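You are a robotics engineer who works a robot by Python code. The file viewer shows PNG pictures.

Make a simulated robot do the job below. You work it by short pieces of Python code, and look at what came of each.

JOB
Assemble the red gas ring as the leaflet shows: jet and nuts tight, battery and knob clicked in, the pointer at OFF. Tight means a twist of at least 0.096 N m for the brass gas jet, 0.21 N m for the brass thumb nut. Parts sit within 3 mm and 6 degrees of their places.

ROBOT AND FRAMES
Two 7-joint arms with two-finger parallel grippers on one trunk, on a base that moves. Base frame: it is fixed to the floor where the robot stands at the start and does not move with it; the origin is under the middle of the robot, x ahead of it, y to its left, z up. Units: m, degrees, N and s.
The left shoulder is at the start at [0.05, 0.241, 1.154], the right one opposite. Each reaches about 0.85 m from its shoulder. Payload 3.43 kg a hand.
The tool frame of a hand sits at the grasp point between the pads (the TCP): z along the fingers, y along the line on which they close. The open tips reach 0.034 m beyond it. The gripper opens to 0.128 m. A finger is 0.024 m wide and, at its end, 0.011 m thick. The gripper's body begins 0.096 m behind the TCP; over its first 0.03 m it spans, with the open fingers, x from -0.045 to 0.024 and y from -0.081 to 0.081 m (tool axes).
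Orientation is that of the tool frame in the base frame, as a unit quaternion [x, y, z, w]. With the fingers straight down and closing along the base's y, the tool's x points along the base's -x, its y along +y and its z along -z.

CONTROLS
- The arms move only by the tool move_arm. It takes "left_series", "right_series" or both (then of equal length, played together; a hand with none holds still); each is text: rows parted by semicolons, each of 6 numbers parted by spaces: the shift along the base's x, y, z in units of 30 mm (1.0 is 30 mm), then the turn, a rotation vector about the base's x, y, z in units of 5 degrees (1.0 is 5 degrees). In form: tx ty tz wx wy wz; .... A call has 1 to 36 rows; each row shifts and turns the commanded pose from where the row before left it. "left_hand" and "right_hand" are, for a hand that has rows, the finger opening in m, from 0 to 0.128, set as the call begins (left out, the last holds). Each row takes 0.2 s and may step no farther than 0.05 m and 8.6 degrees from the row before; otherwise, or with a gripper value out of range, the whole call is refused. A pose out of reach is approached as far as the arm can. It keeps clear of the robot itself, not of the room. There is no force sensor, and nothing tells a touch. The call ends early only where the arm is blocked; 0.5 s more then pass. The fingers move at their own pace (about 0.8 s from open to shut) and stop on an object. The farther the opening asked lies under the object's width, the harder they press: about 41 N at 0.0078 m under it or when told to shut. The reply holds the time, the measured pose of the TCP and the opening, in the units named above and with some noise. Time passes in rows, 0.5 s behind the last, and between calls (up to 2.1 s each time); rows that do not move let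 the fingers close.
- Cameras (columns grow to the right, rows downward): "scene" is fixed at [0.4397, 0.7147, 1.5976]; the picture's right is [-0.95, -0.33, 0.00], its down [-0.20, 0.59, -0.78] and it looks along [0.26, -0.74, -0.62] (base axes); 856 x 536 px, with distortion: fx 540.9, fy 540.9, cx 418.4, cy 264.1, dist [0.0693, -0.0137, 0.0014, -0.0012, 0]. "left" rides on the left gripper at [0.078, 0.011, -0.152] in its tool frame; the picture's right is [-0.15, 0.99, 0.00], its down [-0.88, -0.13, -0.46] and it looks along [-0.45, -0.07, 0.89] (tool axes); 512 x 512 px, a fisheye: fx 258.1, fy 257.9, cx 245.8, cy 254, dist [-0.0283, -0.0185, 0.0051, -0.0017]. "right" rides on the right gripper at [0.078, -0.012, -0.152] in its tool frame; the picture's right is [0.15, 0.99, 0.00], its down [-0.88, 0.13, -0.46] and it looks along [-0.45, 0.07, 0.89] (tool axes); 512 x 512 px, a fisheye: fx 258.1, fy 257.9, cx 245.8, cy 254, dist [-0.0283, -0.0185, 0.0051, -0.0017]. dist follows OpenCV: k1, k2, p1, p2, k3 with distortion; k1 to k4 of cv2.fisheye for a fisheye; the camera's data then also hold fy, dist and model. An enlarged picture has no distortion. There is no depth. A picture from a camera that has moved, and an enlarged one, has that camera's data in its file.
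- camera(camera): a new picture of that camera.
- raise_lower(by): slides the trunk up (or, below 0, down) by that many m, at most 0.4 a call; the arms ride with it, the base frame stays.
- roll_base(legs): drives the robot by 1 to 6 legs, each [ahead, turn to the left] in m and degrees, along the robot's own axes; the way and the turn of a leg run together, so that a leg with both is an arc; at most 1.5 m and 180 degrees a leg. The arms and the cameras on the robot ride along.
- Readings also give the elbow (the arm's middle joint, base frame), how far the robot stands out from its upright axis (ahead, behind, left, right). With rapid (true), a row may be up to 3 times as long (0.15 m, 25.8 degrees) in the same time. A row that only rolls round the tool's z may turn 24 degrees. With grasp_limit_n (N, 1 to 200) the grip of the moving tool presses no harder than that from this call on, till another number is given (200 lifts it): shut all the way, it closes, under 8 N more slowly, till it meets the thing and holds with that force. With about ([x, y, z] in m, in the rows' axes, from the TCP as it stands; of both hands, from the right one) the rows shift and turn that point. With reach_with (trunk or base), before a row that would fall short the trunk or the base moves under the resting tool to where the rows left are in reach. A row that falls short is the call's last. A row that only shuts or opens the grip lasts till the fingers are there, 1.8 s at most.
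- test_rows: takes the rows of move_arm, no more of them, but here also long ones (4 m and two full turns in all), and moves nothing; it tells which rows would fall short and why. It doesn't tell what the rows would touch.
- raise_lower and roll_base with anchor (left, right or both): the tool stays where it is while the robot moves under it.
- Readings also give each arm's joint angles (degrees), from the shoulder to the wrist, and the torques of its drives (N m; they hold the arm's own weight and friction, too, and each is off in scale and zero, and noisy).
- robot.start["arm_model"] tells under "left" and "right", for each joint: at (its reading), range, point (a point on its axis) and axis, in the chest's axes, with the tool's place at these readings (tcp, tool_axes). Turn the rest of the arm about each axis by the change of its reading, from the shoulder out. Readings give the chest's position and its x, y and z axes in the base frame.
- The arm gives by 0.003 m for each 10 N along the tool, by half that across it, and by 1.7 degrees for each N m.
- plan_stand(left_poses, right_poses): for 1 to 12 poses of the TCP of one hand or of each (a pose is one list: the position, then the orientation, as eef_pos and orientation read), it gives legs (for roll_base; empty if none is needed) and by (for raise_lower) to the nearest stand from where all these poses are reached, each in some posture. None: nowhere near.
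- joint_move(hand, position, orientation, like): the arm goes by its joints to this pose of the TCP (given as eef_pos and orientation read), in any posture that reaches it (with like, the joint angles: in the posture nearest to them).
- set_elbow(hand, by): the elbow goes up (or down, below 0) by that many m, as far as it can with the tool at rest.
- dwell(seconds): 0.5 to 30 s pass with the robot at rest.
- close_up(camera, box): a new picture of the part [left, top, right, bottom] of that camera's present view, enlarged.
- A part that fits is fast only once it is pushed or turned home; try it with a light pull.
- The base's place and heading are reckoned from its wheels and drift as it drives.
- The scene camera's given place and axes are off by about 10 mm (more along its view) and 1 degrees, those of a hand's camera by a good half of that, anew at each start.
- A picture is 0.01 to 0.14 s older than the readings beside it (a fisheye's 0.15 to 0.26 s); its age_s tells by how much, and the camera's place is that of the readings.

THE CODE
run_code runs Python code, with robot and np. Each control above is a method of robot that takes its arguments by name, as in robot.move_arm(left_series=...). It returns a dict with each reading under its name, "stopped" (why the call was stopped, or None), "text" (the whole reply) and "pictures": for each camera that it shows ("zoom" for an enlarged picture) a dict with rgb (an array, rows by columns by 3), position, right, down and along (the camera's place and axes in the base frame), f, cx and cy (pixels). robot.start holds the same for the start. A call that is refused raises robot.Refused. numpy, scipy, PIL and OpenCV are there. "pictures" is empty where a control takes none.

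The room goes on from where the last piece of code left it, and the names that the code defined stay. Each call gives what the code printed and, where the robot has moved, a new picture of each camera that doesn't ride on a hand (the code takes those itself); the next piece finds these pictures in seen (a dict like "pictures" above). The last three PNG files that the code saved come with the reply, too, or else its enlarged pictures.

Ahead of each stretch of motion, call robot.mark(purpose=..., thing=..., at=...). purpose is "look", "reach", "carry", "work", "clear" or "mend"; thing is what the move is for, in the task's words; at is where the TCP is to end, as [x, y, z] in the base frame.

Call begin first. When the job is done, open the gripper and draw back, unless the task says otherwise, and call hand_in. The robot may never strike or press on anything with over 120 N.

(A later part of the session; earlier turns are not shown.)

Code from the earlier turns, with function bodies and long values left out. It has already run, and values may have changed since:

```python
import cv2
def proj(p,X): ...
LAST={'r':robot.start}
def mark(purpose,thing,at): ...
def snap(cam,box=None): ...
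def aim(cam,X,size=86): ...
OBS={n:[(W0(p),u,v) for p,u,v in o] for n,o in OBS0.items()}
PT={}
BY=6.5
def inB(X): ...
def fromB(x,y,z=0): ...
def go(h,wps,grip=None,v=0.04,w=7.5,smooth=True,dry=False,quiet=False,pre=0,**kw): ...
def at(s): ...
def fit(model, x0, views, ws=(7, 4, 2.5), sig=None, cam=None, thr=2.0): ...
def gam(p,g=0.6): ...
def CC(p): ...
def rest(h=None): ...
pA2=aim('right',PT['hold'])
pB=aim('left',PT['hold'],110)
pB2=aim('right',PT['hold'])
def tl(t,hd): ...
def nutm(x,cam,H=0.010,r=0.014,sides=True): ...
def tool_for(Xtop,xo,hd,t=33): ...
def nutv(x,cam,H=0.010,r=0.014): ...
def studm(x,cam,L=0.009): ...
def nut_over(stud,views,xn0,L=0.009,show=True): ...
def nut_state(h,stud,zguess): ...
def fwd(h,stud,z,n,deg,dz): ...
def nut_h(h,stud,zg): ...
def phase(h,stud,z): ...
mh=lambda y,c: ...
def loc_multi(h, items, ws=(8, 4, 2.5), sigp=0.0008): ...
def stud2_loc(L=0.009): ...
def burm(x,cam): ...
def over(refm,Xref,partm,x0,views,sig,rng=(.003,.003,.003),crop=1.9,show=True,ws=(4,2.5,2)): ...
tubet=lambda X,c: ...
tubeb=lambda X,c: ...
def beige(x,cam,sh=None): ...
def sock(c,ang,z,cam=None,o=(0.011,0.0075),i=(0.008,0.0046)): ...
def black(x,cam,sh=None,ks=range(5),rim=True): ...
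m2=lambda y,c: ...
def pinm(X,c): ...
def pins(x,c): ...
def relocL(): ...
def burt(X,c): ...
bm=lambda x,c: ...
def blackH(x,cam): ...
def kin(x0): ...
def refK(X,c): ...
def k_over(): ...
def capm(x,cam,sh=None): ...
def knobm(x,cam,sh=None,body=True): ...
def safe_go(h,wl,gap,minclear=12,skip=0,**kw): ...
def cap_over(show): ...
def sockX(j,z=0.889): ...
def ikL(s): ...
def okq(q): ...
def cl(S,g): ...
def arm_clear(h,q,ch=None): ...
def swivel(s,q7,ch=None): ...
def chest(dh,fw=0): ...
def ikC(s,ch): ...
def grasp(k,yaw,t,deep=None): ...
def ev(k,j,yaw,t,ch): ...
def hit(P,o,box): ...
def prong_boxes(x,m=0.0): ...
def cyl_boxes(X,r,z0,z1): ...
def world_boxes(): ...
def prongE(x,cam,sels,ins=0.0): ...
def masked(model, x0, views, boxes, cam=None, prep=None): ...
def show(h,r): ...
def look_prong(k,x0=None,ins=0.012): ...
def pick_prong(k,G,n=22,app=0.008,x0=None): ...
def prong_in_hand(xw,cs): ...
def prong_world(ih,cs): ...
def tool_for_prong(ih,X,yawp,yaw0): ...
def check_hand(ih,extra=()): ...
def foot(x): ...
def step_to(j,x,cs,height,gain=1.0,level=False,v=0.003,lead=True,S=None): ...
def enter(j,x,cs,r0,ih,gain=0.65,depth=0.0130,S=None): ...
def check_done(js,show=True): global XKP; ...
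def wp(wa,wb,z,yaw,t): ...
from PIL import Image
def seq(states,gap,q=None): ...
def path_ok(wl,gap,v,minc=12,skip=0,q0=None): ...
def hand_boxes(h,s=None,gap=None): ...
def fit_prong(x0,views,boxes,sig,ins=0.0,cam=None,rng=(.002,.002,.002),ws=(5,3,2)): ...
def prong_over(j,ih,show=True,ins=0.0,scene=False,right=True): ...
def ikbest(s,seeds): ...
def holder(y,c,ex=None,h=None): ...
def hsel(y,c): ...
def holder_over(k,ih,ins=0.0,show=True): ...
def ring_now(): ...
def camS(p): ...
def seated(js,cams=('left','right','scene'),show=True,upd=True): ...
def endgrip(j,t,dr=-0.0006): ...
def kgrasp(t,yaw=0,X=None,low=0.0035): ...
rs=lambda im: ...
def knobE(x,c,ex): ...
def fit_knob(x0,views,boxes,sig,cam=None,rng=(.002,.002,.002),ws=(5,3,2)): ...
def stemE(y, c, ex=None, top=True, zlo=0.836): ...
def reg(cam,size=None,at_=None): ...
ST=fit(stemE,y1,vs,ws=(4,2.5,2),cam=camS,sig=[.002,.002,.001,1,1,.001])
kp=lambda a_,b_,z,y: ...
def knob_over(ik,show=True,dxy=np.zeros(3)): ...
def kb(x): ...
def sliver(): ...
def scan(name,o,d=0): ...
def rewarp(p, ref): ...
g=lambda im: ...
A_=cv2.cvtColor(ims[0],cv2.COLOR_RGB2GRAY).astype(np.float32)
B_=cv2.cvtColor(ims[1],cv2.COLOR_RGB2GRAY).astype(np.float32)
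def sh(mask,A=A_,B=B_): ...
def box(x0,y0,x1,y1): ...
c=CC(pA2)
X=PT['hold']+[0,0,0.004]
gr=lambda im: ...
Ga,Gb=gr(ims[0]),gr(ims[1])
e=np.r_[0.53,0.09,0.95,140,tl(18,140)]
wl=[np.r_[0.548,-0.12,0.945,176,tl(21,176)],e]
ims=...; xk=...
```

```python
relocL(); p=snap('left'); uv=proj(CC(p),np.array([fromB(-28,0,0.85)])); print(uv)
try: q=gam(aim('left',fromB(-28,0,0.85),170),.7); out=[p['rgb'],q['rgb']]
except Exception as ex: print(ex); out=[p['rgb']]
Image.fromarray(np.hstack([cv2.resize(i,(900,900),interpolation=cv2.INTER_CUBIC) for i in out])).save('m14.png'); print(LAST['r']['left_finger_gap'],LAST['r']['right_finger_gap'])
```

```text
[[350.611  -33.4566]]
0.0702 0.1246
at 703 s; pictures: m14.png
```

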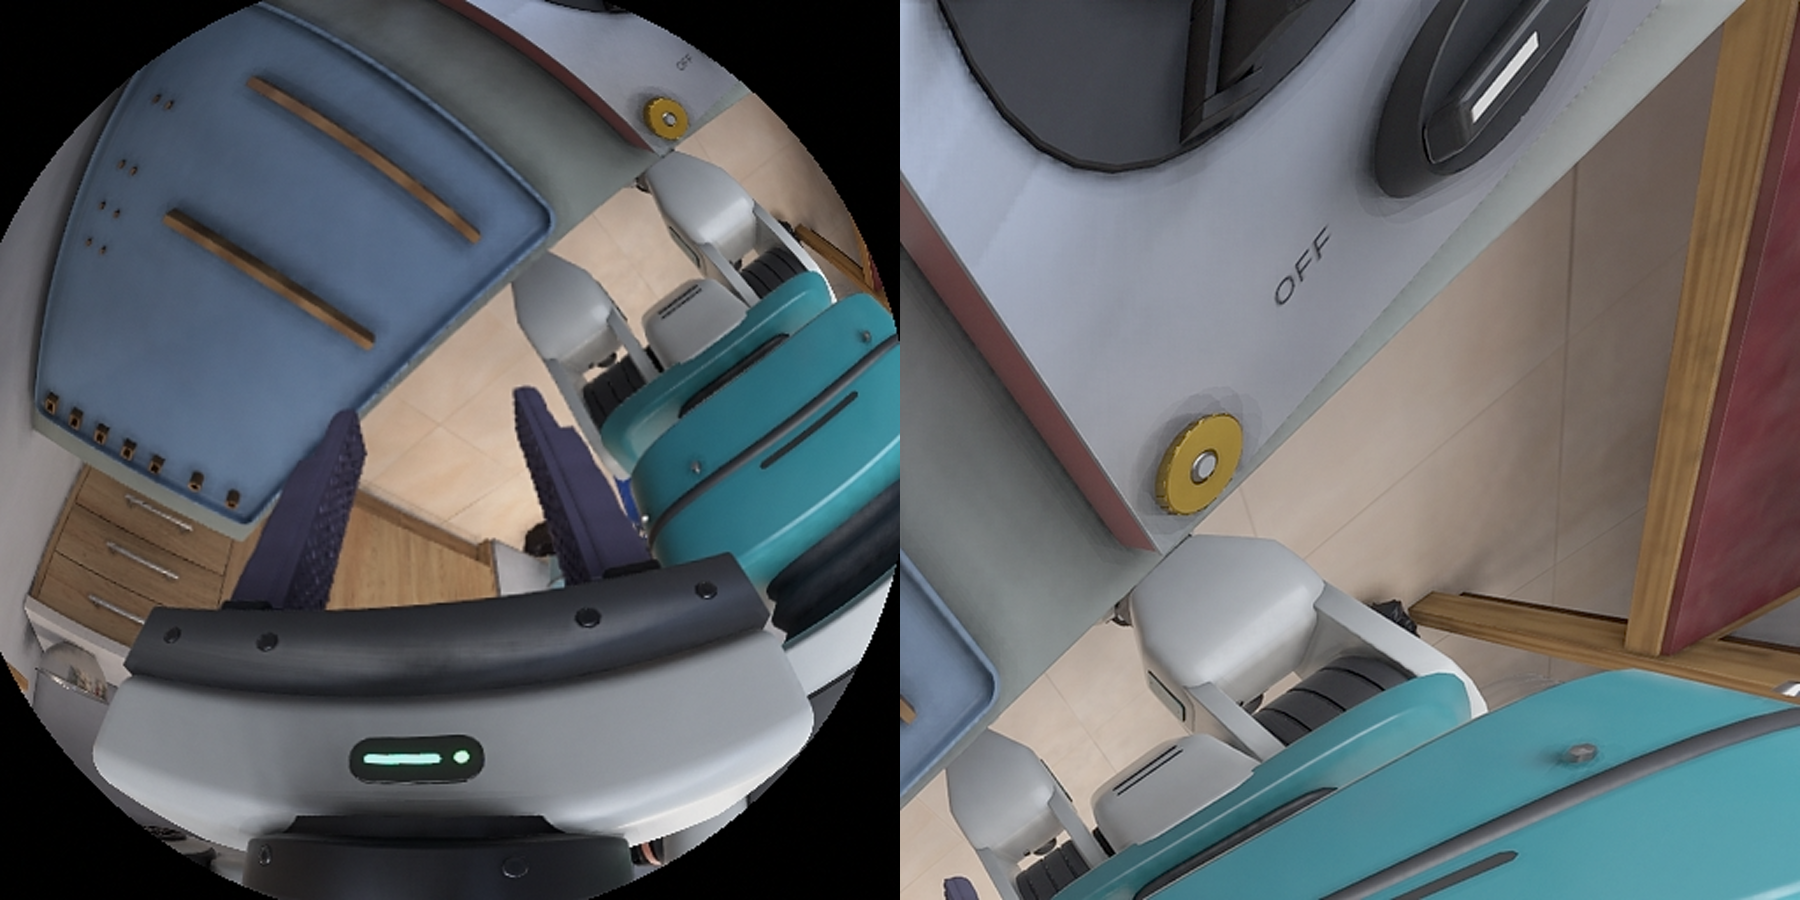

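Request:
hand_in()

```text
Handed in.
```

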